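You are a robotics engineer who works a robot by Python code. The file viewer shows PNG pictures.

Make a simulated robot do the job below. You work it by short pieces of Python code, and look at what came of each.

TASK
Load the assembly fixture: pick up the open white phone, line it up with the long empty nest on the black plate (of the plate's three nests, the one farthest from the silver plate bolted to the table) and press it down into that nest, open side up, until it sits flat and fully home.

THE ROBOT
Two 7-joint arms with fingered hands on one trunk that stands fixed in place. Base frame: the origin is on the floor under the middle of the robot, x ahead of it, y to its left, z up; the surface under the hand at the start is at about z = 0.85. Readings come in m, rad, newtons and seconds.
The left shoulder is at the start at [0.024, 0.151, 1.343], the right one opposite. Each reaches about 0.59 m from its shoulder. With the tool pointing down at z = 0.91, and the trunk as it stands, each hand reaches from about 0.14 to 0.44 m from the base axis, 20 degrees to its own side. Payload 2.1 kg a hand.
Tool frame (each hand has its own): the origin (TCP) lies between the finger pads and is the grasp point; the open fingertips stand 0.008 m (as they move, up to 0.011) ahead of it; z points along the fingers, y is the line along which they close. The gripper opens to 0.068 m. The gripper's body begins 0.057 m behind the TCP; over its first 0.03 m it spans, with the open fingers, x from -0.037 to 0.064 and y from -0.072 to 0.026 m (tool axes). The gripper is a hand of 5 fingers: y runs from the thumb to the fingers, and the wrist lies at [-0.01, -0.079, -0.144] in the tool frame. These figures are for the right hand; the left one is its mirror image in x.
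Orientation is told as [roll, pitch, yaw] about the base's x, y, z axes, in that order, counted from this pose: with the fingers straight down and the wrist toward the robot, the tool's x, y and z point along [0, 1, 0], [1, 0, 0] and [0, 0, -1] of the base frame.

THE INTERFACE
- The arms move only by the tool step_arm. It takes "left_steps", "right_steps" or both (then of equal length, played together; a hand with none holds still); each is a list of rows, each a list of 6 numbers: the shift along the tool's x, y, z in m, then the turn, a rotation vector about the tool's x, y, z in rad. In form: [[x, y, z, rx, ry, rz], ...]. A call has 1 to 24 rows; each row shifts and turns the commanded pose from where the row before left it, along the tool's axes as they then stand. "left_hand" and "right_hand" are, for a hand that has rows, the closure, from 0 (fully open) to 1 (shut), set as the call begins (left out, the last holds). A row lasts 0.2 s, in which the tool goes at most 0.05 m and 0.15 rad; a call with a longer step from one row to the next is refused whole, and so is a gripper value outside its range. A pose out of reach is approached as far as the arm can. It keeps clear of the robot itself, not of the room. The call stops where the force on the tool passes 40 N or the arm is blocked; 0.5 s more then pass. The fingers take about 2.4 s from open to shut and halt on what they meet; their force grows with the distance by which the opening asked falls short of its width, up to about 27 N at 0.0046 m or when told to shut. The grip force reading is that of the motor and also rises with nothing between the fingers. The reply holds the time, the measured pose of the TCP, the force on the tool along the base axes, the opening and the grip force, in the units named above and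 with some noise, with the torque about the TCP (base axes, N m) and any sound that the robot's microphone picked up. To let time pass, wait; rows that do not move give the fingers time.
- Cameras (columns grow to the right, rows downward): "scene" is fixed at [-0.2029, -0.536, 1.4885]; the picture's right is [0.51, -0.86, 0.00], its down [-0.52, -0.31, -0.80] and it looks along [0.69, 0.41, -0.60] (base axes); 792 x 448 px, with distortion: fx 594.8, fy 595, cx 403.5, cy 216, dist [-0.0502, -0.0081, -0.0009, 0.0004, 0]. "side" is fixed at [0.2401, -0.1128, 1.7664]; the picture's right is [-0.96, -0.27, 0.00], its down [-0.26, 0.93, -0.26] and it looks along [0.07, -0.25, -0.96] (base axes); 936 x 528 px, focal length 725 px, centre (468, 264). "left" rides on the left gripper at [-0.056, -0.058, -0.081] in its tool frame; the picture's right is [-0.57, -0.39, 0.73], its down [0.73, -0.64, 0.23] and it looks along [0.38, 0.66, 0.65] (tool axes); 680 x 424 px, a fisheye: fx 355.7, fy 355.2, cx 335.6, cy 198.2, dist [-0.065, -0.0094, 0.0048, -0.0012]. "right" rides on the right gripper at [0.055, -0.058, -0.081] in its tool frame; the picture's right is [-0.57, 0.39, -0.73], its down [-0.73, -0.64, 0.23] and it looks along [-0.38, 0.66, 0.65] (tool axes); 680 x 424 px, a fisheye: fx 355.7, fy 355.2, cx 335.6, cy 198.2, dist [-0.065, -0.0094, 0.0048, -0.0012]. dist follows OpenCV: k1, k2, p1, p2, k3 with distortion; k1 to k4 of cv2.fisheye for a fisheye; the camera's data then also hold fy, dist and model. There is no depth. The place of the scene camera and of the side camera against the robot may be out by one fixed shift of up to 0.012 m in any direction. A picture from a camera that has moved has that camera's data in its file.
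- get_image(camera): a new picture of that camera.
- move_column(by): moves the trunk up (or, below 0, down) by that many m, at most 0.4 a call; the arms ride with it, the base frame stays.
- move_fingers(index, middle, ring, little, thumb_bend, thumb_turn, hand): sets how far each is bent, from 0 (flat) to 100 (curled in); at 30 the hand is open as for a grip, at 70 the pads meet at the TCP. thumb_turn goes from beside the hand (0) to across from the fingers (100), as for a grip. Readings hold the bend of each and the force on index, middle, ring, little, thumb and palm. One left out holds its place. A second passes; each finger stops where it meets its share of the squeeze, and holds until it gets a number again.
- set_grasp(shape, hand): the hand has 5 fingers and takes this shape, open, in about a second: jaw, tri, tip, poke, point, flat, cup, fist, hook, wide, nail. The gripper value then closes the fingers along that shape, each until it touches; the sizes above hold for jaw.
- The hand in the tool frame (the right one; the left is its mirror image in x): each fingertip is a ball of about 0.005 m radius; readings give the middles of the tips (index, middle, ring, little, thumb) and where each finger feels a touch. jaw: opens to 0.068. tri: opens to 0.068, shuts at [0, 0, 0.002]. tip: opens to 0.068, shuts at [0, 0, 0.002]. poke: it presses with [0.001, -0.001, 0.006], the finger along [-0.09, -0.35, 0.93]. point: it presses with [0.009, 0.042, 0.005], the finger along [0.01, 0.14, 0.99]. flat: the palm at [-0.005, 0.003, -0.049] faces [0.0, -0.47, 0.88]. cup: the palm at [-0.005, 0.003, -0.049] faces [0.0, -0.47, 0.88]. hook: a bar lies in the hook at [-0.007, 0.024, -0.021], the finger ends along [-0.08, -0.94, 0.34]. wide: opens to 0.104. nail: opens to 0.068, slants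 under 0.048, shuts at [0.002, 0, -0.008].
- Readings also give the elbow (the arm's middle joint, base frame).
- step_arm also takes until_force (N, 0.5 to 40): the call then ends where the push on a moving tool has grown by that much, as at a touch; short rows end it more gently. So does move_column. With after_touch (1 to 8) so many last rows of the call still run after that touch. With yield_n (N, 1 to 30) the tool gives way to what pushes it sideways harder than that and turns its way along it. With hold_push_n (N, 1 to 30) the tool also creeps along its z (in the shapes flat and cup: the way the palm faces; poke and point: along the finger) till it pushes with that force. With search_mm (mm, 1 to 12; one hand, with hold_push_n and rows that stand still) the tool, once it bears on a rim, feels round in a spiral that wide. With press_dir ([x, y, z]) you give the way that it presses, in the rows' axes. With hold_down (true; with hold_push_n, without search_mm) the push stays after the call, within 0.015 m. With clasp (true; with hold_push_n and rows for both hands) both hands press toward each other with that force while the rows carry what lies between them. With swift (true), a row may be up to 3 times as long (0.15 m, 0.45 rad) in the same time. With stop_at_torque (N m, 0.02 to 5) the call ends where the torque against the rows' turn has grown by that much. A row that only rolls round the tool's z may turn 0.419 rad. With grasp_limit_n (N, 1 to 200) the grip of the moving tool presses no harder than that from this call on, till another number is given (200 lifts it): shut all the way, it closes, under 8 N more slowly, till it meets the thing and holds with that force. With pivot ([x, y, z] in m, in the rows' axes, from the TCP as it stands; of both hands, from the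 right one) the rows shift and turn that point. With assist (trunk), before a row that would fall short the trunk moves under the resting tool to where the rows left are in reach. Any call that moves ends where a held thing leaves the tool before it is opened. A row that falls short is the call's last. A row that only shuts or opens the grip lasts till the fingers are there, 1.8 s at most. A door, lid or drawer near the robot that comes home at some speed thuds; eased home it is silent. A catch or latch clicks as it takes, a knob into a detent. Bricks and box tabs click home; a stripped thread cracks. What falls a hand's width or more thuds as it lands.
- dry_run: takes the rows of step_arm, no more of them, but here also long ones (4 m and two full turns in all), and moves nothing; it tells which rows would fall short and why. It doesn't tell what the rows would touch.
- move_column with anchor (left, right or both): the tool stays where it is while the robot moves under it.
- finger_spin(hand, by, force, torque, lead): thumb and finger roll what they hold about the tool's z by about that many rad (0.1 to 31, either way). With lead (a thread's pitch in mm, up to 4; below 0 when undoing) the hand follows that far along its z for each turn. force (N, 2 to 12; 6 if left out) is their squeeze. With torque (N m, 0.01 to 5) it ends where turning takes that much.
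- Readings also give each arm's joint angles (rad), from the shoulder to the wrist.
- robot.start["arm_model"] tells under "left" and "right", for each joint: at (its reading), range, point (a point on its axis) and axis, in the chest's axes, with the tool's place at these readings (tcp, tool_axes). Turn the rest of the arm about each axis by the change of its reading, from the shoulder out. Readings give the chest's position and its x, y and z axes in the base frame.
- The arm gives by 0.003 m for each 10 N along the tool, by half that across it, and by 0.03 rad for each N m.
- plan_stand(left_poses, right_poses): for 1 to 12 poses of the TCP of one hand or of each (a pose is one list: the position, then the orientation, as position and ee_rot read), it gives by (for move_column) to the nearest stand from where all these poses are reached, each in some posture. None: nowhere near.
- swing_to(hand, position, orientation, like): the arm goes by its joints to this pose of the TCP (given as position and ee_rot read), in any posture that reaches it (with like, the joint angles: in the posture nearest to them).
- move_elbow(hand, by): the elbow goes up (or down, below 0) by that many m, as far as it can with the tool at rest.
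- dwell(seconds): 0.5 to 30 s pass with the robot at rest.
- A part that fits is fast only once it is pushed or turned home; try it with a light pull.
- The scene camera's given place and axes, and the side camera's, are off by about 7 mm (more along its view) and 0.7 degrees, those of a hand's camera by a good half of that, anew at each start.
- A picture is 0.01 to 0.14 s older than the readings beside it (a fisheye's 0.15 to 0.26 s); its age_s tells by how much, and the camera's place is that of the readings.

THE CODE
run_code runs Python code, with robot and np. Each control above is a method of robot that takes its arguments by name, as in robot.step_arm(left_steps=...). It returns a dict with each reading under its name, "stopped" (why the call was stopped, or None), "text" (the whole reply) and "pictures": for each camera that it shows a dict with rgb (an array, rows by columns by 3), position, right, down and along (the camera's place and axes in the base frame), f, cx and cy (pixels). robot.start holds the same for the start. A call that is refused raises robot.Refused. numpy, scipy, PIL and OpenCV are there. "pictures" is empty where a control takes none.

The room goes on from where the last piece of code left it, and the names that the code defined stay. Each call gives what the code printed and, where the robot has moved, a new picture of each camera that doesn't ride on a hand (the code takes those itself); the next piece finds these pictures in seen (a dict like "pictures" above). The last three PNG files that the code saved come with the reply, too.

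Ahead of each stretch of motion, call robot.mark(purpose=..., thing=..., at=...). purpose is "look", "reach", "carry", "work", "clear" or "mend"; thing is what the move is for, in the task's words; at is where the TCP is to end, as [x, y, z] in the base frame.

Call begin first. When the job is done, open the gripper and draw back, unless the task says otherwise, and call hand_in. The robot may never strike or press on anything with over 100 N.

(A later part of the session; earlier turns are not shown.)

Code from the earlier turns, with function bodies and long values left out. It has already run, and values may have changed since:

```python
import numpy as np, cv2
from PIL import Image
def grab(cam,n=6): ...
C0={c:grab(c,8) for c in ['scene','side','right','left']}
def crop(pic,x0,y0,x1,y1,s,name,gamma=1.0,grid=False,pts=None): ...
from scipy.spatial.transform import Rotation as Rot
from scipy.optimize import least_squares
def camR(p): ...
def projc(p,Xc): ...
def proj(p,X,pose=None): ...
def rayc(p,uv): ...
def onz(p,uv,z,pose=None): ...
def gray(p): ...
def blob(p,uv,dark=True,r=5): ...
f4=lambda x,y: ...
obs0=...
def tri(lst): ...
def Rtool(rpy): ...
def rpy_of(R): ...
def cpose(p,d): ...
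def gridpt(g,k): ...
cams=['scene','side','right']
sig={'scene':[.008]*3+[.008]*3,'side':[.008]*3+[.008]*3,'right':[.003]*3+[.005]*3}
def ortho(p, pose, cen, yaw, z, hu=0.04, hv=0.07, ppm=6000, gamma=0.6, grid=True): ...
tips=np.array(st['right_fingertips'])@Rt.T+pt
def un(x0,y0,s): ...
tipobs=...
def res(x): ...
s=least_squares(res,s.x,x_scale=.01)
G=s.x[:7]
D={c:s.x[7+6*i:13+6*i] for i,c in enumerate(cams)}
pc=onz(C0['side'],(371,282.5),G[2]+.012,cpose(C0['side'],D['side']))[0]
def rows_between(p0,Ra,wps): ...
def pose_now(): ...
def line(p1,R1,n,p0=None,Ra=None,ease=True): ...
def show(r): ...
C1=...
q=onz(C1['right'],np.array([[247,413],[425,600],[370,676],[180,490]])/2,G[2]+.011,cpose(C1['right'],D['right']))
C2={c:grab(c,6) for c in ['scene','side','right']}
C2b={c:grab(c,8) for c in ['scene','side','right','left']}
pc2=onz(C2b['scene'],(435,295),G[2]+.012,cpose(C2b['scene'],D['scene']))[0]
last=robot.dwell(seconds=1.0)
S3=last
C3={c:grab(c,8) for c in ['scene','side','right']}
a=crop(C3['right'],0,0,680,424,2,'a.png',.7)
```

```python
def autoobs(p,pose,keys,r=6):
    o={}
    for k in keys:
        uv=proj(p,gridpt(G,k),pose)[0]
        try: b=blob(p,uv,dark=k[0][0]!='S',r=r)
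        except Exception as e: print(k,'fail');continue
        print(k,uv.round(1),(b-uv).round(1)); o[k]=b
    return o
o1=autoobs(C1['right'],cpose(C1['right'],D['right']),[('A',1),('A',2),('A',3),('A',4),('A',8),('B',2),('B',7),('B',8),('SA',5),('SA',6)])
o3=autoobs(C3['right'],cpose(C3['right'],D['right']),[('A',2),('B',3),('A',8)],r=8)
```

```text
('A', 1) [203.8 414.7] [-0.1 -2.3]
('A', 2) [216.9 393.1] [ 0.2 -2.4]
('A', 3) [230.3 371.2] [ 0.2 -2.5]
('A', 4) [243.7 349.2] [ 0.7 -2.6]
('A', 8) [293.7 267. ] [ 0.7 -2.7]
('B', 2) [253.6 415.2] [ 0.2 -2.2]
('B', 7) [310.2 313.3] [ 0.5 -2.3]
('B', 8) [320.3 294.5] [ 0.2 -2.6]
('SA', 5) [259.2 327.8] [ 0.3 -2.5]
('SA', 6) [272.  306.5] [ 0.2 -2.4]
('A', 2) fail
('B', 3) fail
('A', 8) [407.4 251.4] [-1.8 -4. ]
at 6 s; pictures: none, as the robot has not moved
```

```python
def toplate(X,g=None):
    g=G if g is None else g
    u=np.array([np.cos(g[3]),np.sin(g[3]),0]);v=np.array([-np.sin(g[3]),np.cos(g[3]),0])
    d=np.atleast_2d(X)-g[:3];return np.c_[d@u,d@v,d[:,2]]
o3={}
for uv in [(342,399),(391.5,391.5),(405.5,247.5)]:
    b=blob(C3['right'],uv,True,9);q=toplate(onz(C3['right'],b,G[2],cpose(C3['right'],D['right'])))[0]
    k=('A' if q[1]>0 else 'B',int(round(q[0]/G[4]+5.5)));print(b,q,k);o3[k]=b
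f9=un(315,235,9);f13=un(435,238,13)
def fromortho(p,pose,cen,yaw,z,col,row,hu=.04,hv=.07,ppm=6000):
    u=np.array([np.cos(yaw),np.sin(yaw),0]);v=np.array([-np.sin(yaw),np.cos(yaw),0])
    return proj(p,np.array([cen[0],cen[1],z])+(row/ppm-hu)*u+(col/ppm-hv)*v,pose)[0]
fo=lambda C,c,cen,col,row:fromortho(C[c],cpose(C[c],D[c]),cen,G[3],G[2]+.012,col,row)
views=[dict(c='scene',p=C0['scene'],o=obs0['scene'],f={'spk0':f13(288,220),'spk3':fo(C3,'scene',pc2,674,162)}),
dict(c='side',p=C0['side'],o=obs0['side'],f={'spk0':f9(277,620),'scr0':f9(260,695),'scr3':fo(C3,'side',pc2,725,593-481)}),
dict(c='right',p=C0['right'],o=obs0['right'],f={'spk0':np.array(f4(407,185))},sg=.0005),
dict(c='right',p=C1['right'],o=o1,f={'spk0':np.array([222.,489])/2-.25,'scr0':np.array([195.5,491.5])/2-.25},sg=.002),
dict(c='right',p=C3['right'],o=o3,f={'spk3':fo(C3,'right',pc2,693.5,1144.5-962),'scr3':fo(C3,'right',pc2,733.5,1095-962)},sg=.0005)]
fn=['spk0','scr0','spk3','scr3']
def res(x):
    g=x[:7];r=[];Dd={c:x[7+6*i:13+6*i] for i,c in enumerate(cams)}
    F={n:np.r_[x[26+2*i:28+2*i],g[2]+x[25]] for i,n in enumerate(fn)}
    j=34
    for c in cams: r.append(Dd[c]/np.array(sig[c]))
    for vi,v in enumerate(views):
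        d=Dd[v['c']]
        if vi<3:
            c=v['c'];ks=list(tipobs[c]);r.append(((proj(C0[c],tips[ks],cpose(C0[c],d))-np.array([tipobs[c][k] for k in ks]))/(2.0 if c=='right' else .8)).ravel())
        if 'sg' in v:
            e=x[j:j+6];j+=6;d=d+e;r.append(e/np.array([v['sg']]*3+[v['sg']*3]*3))
        ps=cpose(v['p'],d)
        ks=list(v['o']);X=np.array([gridpt(g,k) for k in ks]);w=np.array([.5 if k[0][0]=='S' else .15 for k in ks])[:,None]
        r.append(((proj(v['p'],X,ps)-np.array([v['o'][k] for k in ks]))/w).ravel())
        for n,uv in v['f'].items(): r.append((proj(v['p'],F[n],ps)[0]-uv)/.35)
    return np.concatenate(r)
x0=np.r_[s.x[:25],.012,.42,-.26,.42,-.25,.35,-.235,.35,-.22,np.zeros(18)]
s2=least_squares(res,x0,x_scale=.01);cov=np.linalg.inv(s2.jac.T@s2.jac);sd=np.sqrt(np.diag(cov))
print(s2.cost,len(s2.fun));print(s2.x[:7],sd[:7]);print(s2.x[7:25].reshape(3,6));print(s2.x[25:34],sd[25:34]);print(s2.x[34:].reshape(-1,6))
G=s2.x[:7];D={c:s2.x[7+6*i:13+6*i] for i,c in enumerate(cams)};E=s2.x[34:].reshape(-1,6);HP=s2.x[25]
U=np.array([np.cos(G[3]),np.sin(G[3]),0]);V=np.array([-np.sin(G[3]),np.cos(G[3]),0])
pc3=np.r_[s2.x[30:32],0]-V*.0385+U*.0085;pc0=np.r_[s2.x[26:28],0]-V*.0385+U*.0085;print(pc0,pc3)
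Image.fromarray(np.vstack([ortho(C3[c],cpose(C3[c],D[c]+(E[2] if c=='right' else 0)),pc3,G[3],G[2]+HP,gamma=.8) for c in cams])).save('a.png')
Image.fromarray(np.vstack([ortho(p,cpose(p,d),pc0,G[3],G[2]+HP,gamma=.8) for p,d in [(C0['scene'],D['scene']),(C0['side'],D['side']),(C1['right'],D['right']+E[1])]])).save('b.png')
```

```text
[342.3236 398.8985] [-0.0594  0.0258  0.    ] ('A', 3)
[392.5207 390.5116] [-0.034 -0.019  0.   ] ('B', 4)
[405.5817 247.3435] [0.0628 0.026  0.    ] ('A', 8)
74.5405630196785 204
[ 0.3435 -0.4146  0.8932 -0.7833  0.025   0.0455  0.0036] [0.0005 0.0006 0.0007 0.0027 0.0001 0.0001 0.0003]
[[-0.0017  0.0035 -0.0136  0.0069  0.0015 -0.0007]
 [ 0.01    0.0006  0.0039  0.0033 -0.0001 -0.0022]
 [-0.0002 -0.0004  0.0046 -0.0134 -0.0038 -0.0007]]
[ 0.0108  0.4236 -0.2581  0.4225 -0.2473  0.35   -0.2312  0.3489 -0.2202] [0.0005 0.0007 0.0006 0.0007 0.0007 0.0006 0.0006 0.0006 0.0006]
[[ 0.0001  0.0004  0.0004  0.0004  0.0003 -0.0019]
 [-0.0016 -0.0002  0.0013 -0.002   0.0017 -0.0049]
 [-0.0001  0.0002 -0.0006 -0.0022 -0.0008  0.0022]]
[ 0.4025 -0.2914  0.    ] [ 0.3288 -0.2645  0.    ]
at 6 s; pictures: a.png, b.png
```

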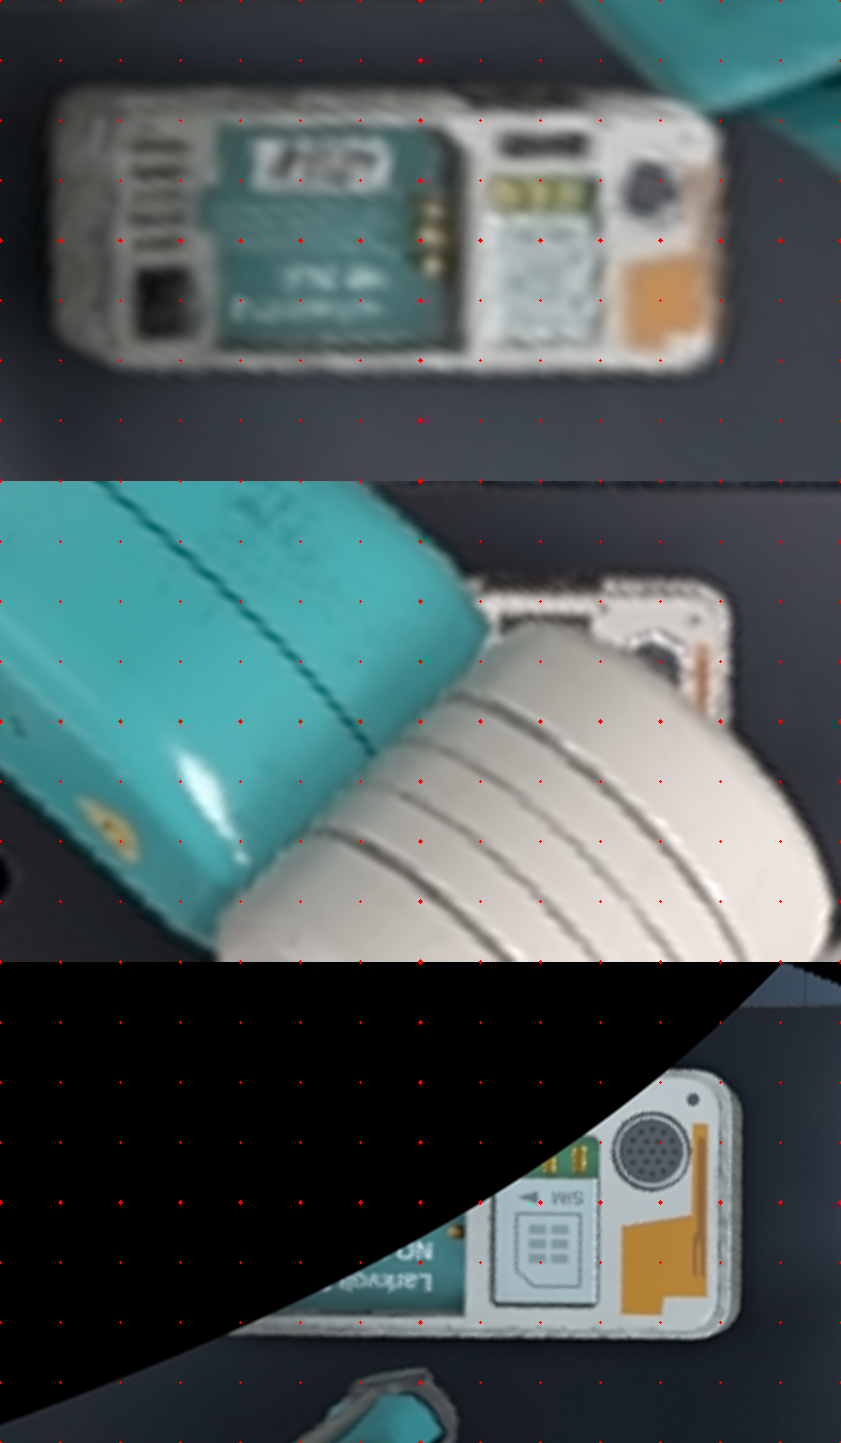

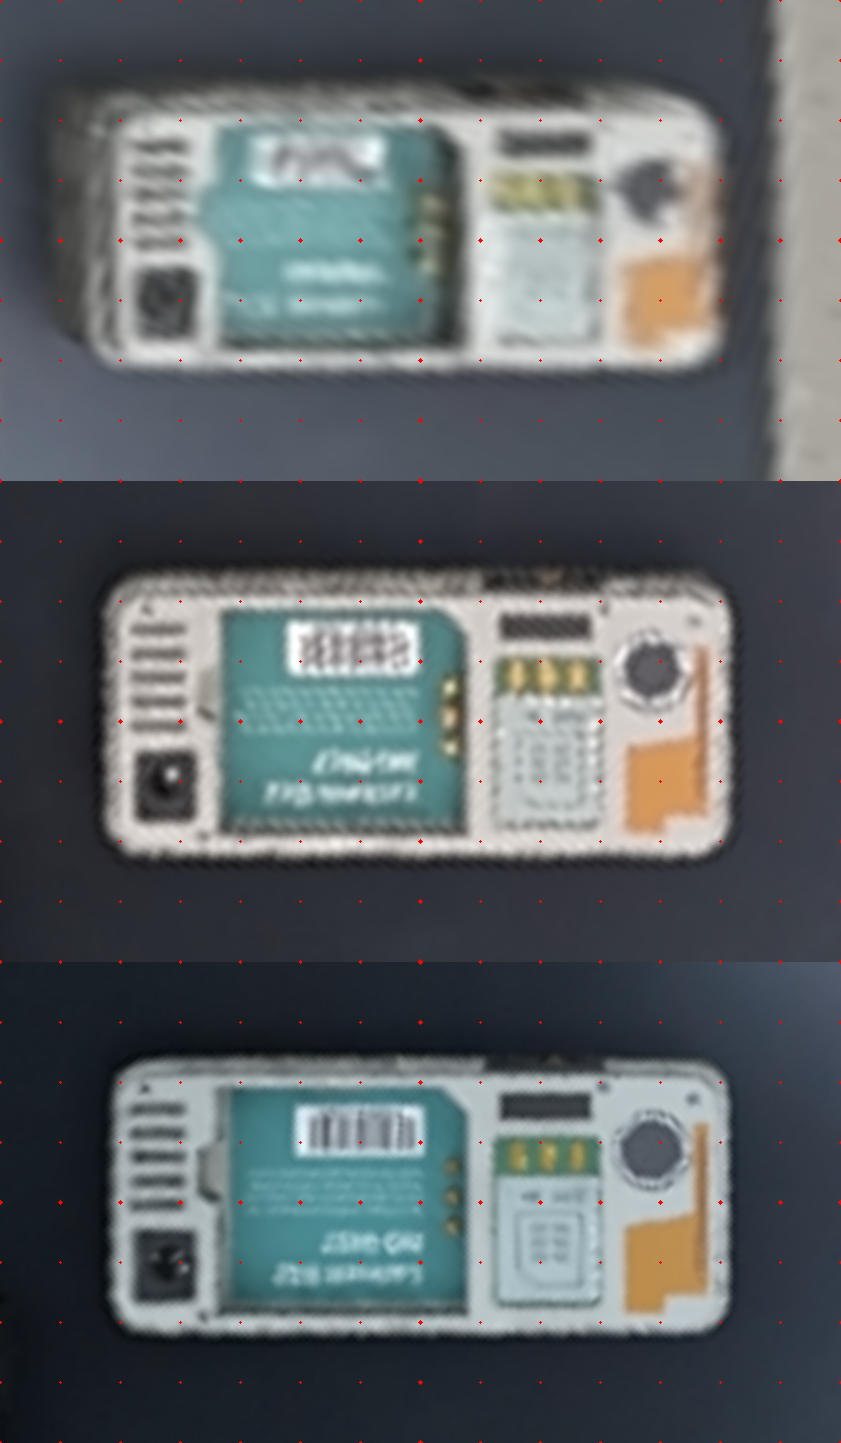

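```python
from scipy.interpolate import CubicSpline
Rg=Rtool([0,0,G[3]])
gp=pc3+V*.002;gp[2]=G[2]+.0115
robot.mark(purpose='reach',thing='open white phone',at=[float(a) for a in gp])
def bez(ctrl,R1,n):
    p0,Ra=pose_now();ctrl=[p0]+[np.array(c,float) for c in ctrl]
    rv=Rot.from_matrix(Ra.T@R1).as_rotvec();w=[]
    for i in range(1,n+1):
        t=i/n;t=t*t*(3-2*t);c=ctrl
        while len(c)>1: c=[a*(1-t)+b*t for a,b in zip(c[:-1],c[1:])]
        w.append((c[0],Ra@Rot.from_rotvec(rv*t).as_matrix()))
    return rows_between(p0,Ra,w)
Z=[[0.]*6]
hv=gp.copy();hv[2]=.926
rw=bez([[gp[0],gp[1],.952],hv],Rg,6)+Z
print(robot.dry_run(right_steps=rw)['text'])
last=robot.step_arm(right_steps=rw,right_hand=0.14);show(last)
S4=last;C4={c:grab(c,6) for c in ['scene','side','right']}
print(hv,C4['right']['position'], pose_now()[0]+pose_now()[1]@np.array([0.0558,-0.0591,-0.081]))
a=crop(C4['right'],0,0,680,424,2,'a.png',.7)
Image.fromarray(np.vstack([ortho(C4[c],cpose(C4[c],D[c]),pc3,G[3],G[2]+HP,gamma=.8) for c in ['scene','right']])).save('b.png')
```

```text
every row is in reach
right fingertips at the last pose, as now bent (base frame): [[0.36, -0.287, 0.925], [0.353, -0.295, 0.924], [0.345, -0.303, 0.926], [0.336, -0.309, 0.939], [0.302, -0.235, 0.925]]
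stopped: None
time: 7.8
right_position: [0.3297, -0.2639, 0.9268]
right_ee_rot: [0.007, 0.0, -0.78]
right_force: [-0.3, -0.1, 0.4]
right_torque: [0.03, -0.02, -0.01]
right_width: 0.0565
right_grasp_force: 0.2
right_shape: jaw
right_bend: [36.0, 36.0, 36.0, 35.0, 37.0, 98.0]
right_finger forces: [0.1, 0.0, 0.1, 0.0, 0.0, 0.1]
right_fingertips: [[0.0039, 0.0341, 0.0027], [-0.0072, 0.0344, 0.0032], [-0.0184, 0.0339, 0.0001], [-0.0291, 0.0338, -0.0113], [0.0001, -0.0339, 0.0024]]
right_joint angles: [0.122, 0.503, -0.093, 1.941, -0.005, -1.559, 0.955]
right_elbow: [0.0713, -0.2548, 1.0215]
right joints allow a turn about the tool's z of: [2.618, -3.665]
trunk travel left (down, up): [-0.452, 0.452]
chest position: [0.0135, -0.0012, 1.2126]
chest axes: [[0.9988, 0.0, -0.0485], [0.0, 1.0, 0.0014], [0.0485, -0.0014, 0.9988]]
[ 0.3302 -0.2631  0.926 ] [ 0.3275 -0.1836  1.0072] [ 0.3265 -0.1831  1.0082]
at 8 s; pictures: scene, side, a.png, b.png
```

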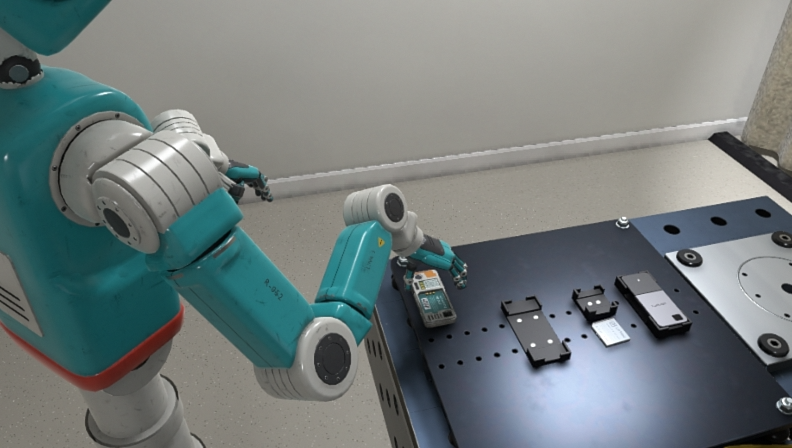

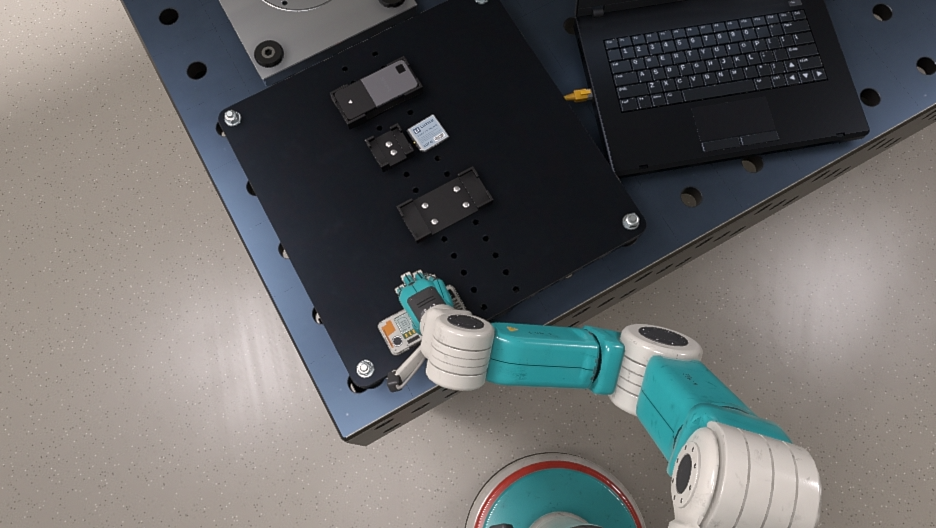

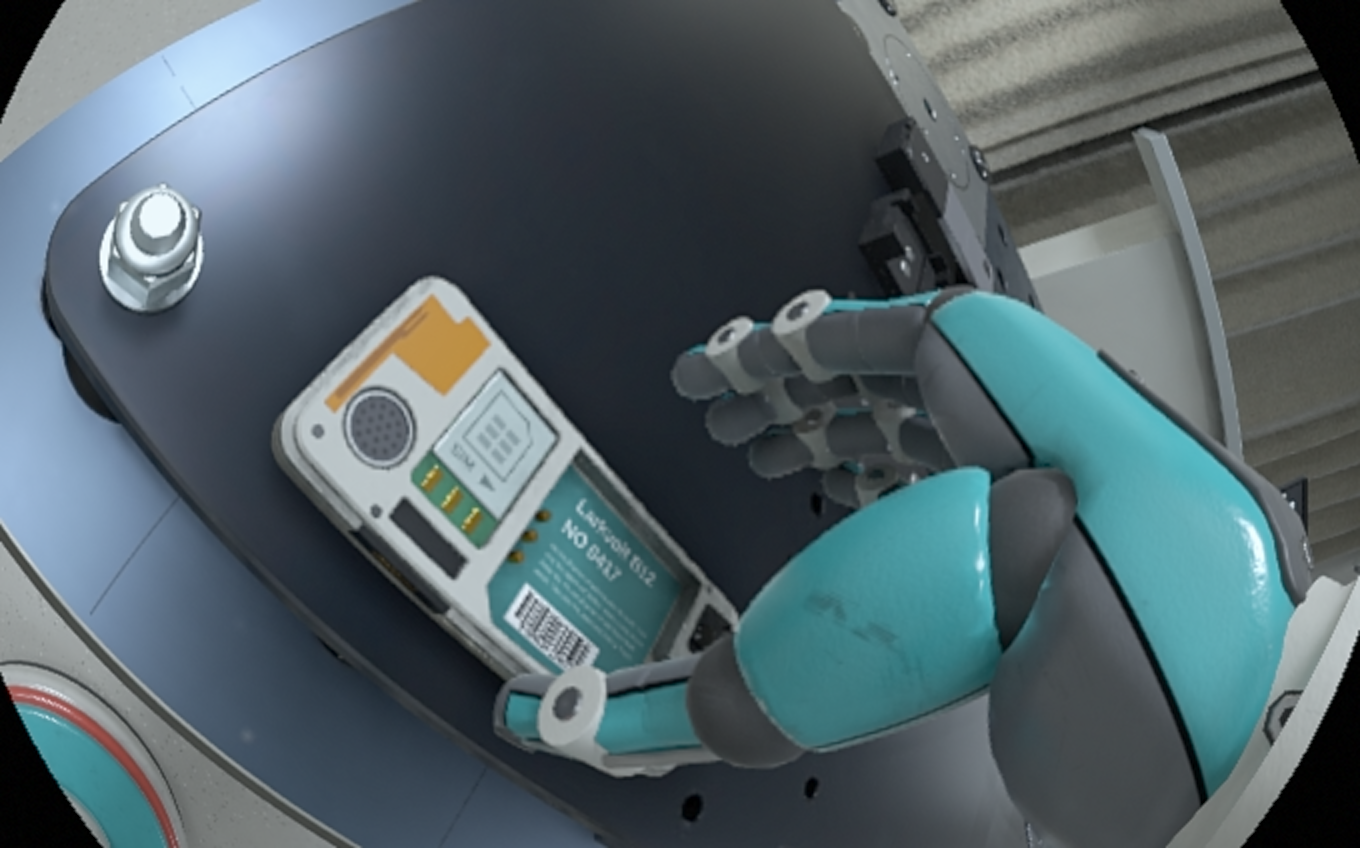

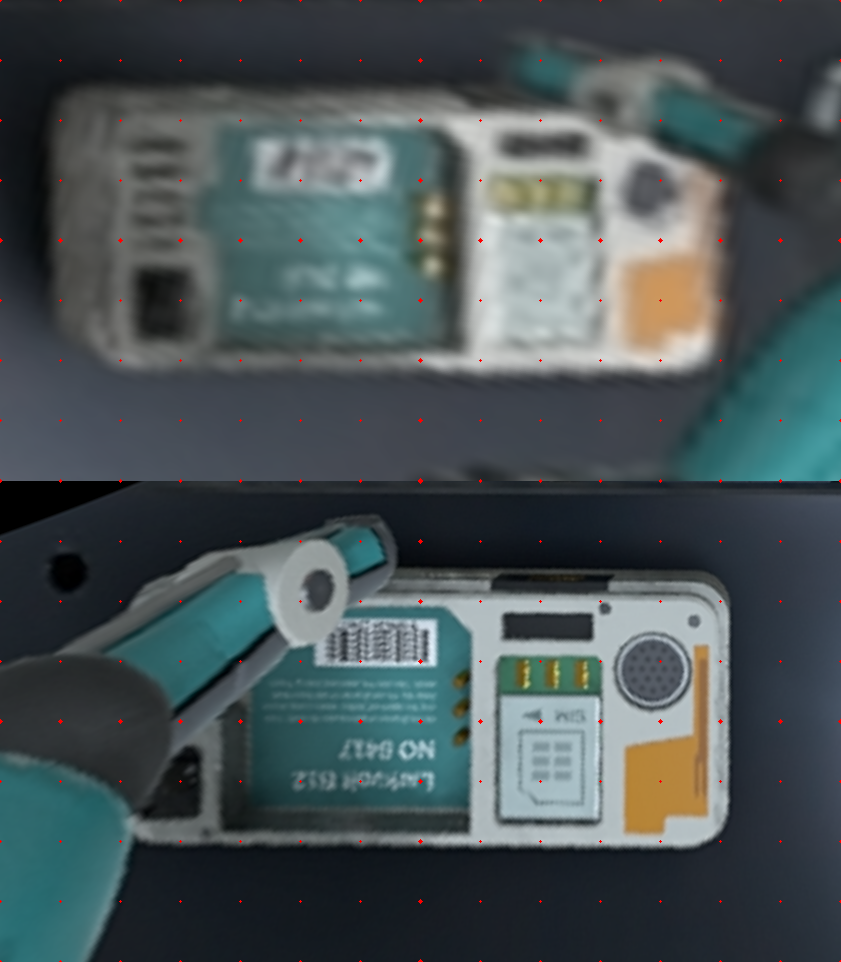

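```python
samples=[(robot.start,C0['right']),(S3,C3['right'])]
ct=np.mean([Rtool(a['right_ee_rot']).T@(p['position']-np.array(a['right_position'])) for a,p in samples],0)
cR=Rot.from_matrix([Rtool(a['right_ee_rot']).T@camR(p) for a,p in samples]).mean().as_matrix()
def tool_from_cam(p):
    R=camR(p)@cR.T;return p['position']-R@ct,R
p_,R_=tool_from_cam(C4['right']);print(ct,p_,rpy_of(R_))
cmd=[np.array([.3308,-.2643,.9257]),Rtool([.004,-.001,-.782])]
def pose_now(): return cmd[0].copy(),cmd[1].copy()
def run(rw,**k):
    global last
    last=robot.step_arm(right_steps=rw,**k)
    for r in rw:
        cmd[0]=cmd[0]+cmd[1]@np.array(r[:3]);cmd[1]=cmd[1]@Rot.from_rotvec(r[3:]).as_matrix()
    show(last);return last
gp[2]=G[2]+.0097
run(line(gp,Rg,4,ease=False),until_force=5)
C5={c:grab(c,3) for c in ['scene','right']}
p_,R_=tool_from_cam(C5['right']);print(gp,p_,rpy_of(R_))
d=np.abs(gray(C5['scene'])-gray(C4['scene']))[310:332,415:460];print('phone end change',d.max())
if last['stopped'] is None and d.max()<40:
    run(Z,right_hand=1,grasp_limit_n=20)
S6=last;C6={c:grab(c,6) for c in ['scene','side','right']}
a=crop(C6['right'],0,0,680,424,2,'a.png',.7)
Image.fromarray(np.vstack([ortho(C6[c],cpose(C6[c],D[c]),pc3,G[3],G[2]+HP,gamma=.8) for c in cams])).save('b.png')
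```

```text
[ 0.0553 -0.0588 -0.0813] [ 0.3308 -0.2641  0.9257] [ 0.0063 -0.0023 -0.7811]
stopped: None
time: 9.2
right_position: [0.3288, -0.2624, 0.9035]
right_ee_rot: [0.007, 0.001, -0.78]
right_force: [0.6, 0.5, 0.7]
right_torque: [-0.02, 0.02, 0.01]
right_width: 0.0572
right_grasp_force: 0.1
right_shape: jaw
right_bend: [36.0, 36.0, 36.0, 35.0, 37.0, 98.0]
right_finger forces: [0.1, 0.1, 0.0, 0.0, 0.0, 0.0]
right_fingertips: [[0.0039, 0.0341, 0.0027], [-0.0072, 0.0344, 0.0032], [-0.0184, 0.0339, 0.0001], [-0.0291, 0.0338, -0.0113], [0.0001, -0.035, 0.0017]]
right_joint angles: [0.098, 0.48, -0.113, 1.864, -0.042, -1.464, 0.981]
right_elbow: [0.0663, -0.2487, 1.0196]
right joints allow a turn about the tool's z of: [2.269, -2.967]
trunk travel left (down, up): [-0.452, 0.452]
chest position: [0.0135, -0.002, 1.2126]
chest axes: [[0.9988, 0.0001, -0.0485], [0.0, 1.0, 0.0014], [0.0485, -0.0014, 0.9988]]
[ 0.3302 -0.2631  0.9029] [ 0.3311 -0.2623  0.9022] [ 0.0064  0.0005 -0.7786]
phone end change 62.499992
at 9 s; pictures: scene, side, a.png, b.png
```

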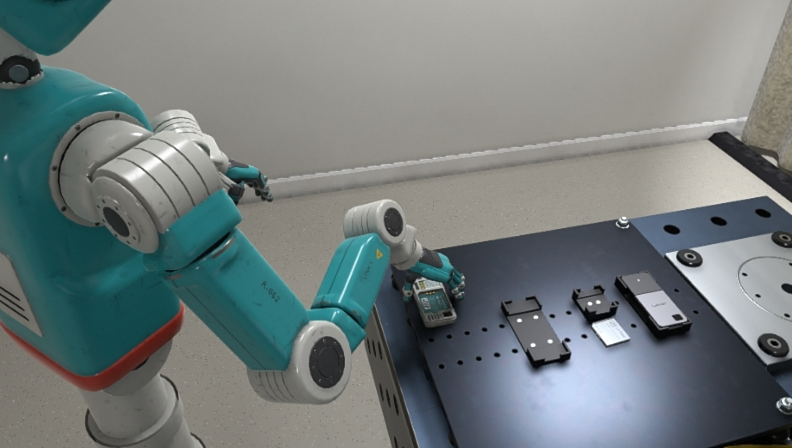

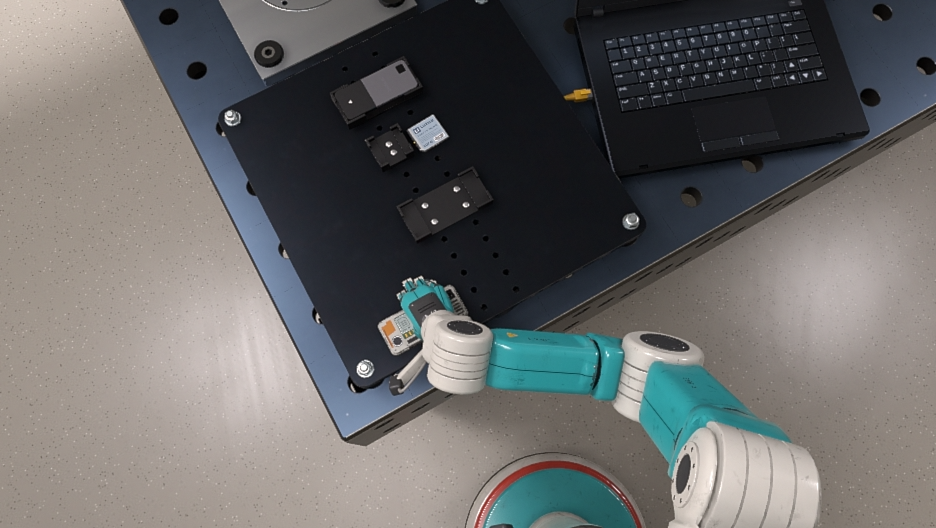

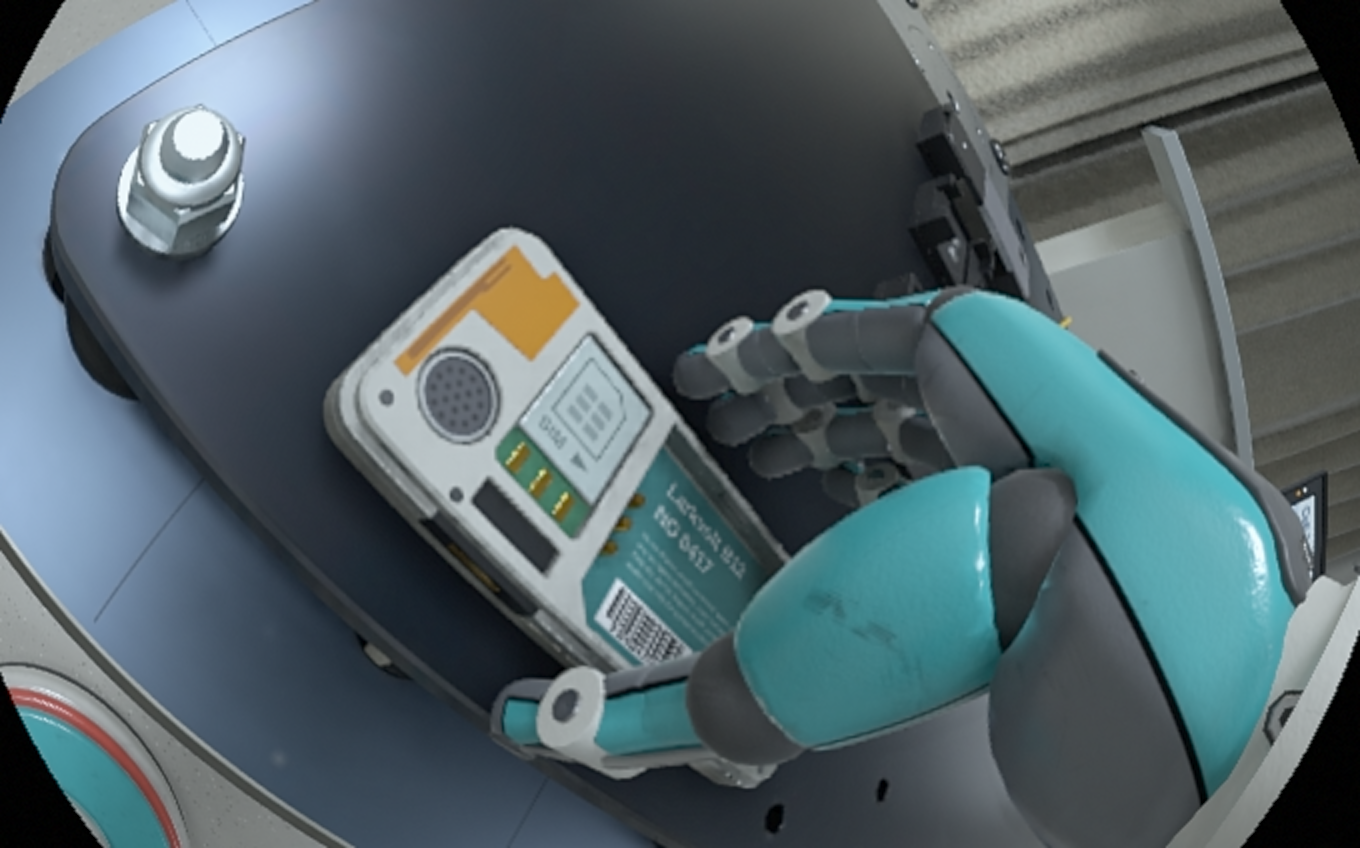

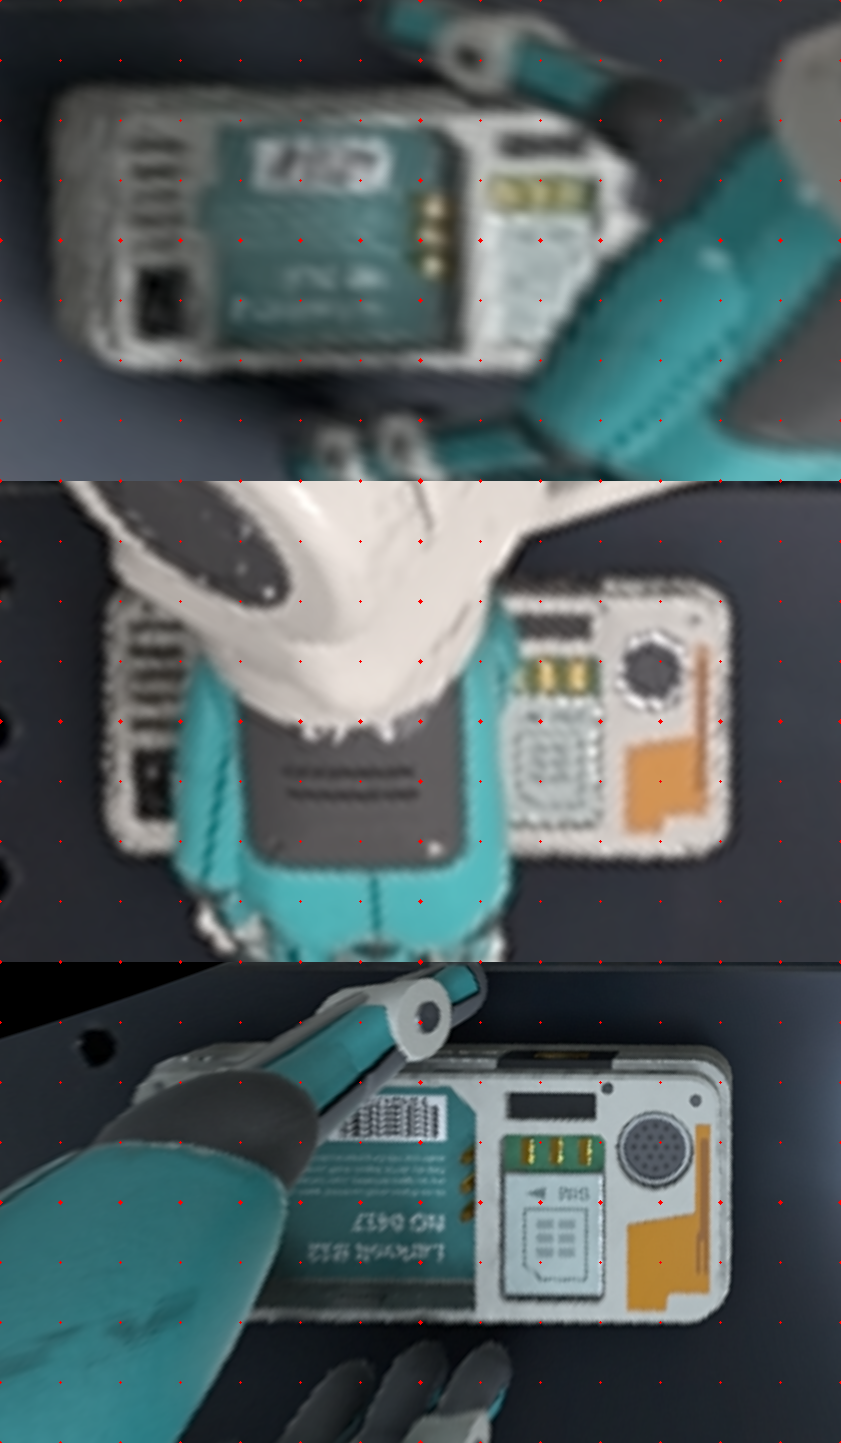

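```python
run(Z,right_hand=1,grasp_limit_n=20)
S7=last;C7={c:grab(c,6) for c in ['scene','side','right']}
p_,R_=tool_from_cam(C7['right']);print(gp,p_,rpy_of(R_))
a=crop(C7['right'],0,0,680,424,2,'a.png',.7)
Image.fromarray(np.vstack([ortho(C7[c],cpose(C7[c],D[c]),pc3,G[3],G[2]+HP,gamma=.8) for c in cams])).save('b.png')
Image.fromarray(np.vstack([ortho(C0[c],cpose(C0[c],D[c]+(E[0] if c=='right' else 0)),G,G[3],G[2]+.012,gamma=.6) for c in cams])).save('c.png')
```

```text
stopped: None
time: 10.7
right_position: [0.3301, -0.2633, 0.9054]
right_ee_rot: [0.008, -0.002, -0.78]
right_force: [-1.4, 0.5, 2.3]
right_mean force: [-0.27, -0.02, 1.01]
right_torque: [-0.01, -0.04, 0.02]
right_width: 0.0326
right_grasp_force: 19.9
right_shape: jaw
right_bend: [48.0, 49.0, 49.0, 55.0, 53.0, 99.0]
right_finger forces: [11.4, 7.4, 2.5, 0.0, 19.5, 0.1]
right_fingertips: [[0.0037, 0.0236, 0.0032], [-0.0083, 0.0234, 0.0029], [-0.0189, 0.0229, -0.0001], [-0.0279, 0.0189, -0.008], [0.0018, -0.0232, 0.0011]]
right_touch: [[0.0036, 0.0224, 0.0031], [-0.0056, 0.0219, 0.006], [-0.0179, 0.0201, 0.0001], -, [0.0014, -0.0207, 0.0019]]
right_joint angles: [0.099, 0.48, -0.113, 1.866, -0.04, -1.466, 0.979]
right_elbow: [0.0668, -0.2493, 1.0189]
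right joints allow a turn about the tool's z of: [2.269, -2.967]
trunk travel left (down, up): [-0.452, 0.452]
chest position: [0.0129, -0.0014, 1.2129]
chest axes: [[0.9988, 0.0001, -0.0479], [0.0, 1.0, 0.0009], [0.0479, -0.0009, 0.9988]]
heard: click
[ 0.3302 -0.2631  0.9029] [ 0.3308 -0.2615  0.9046] [ 0.007  -0.0019 -0.7824]
at 11 s; pictures: scene, side, a.png, b.png, c.png
```

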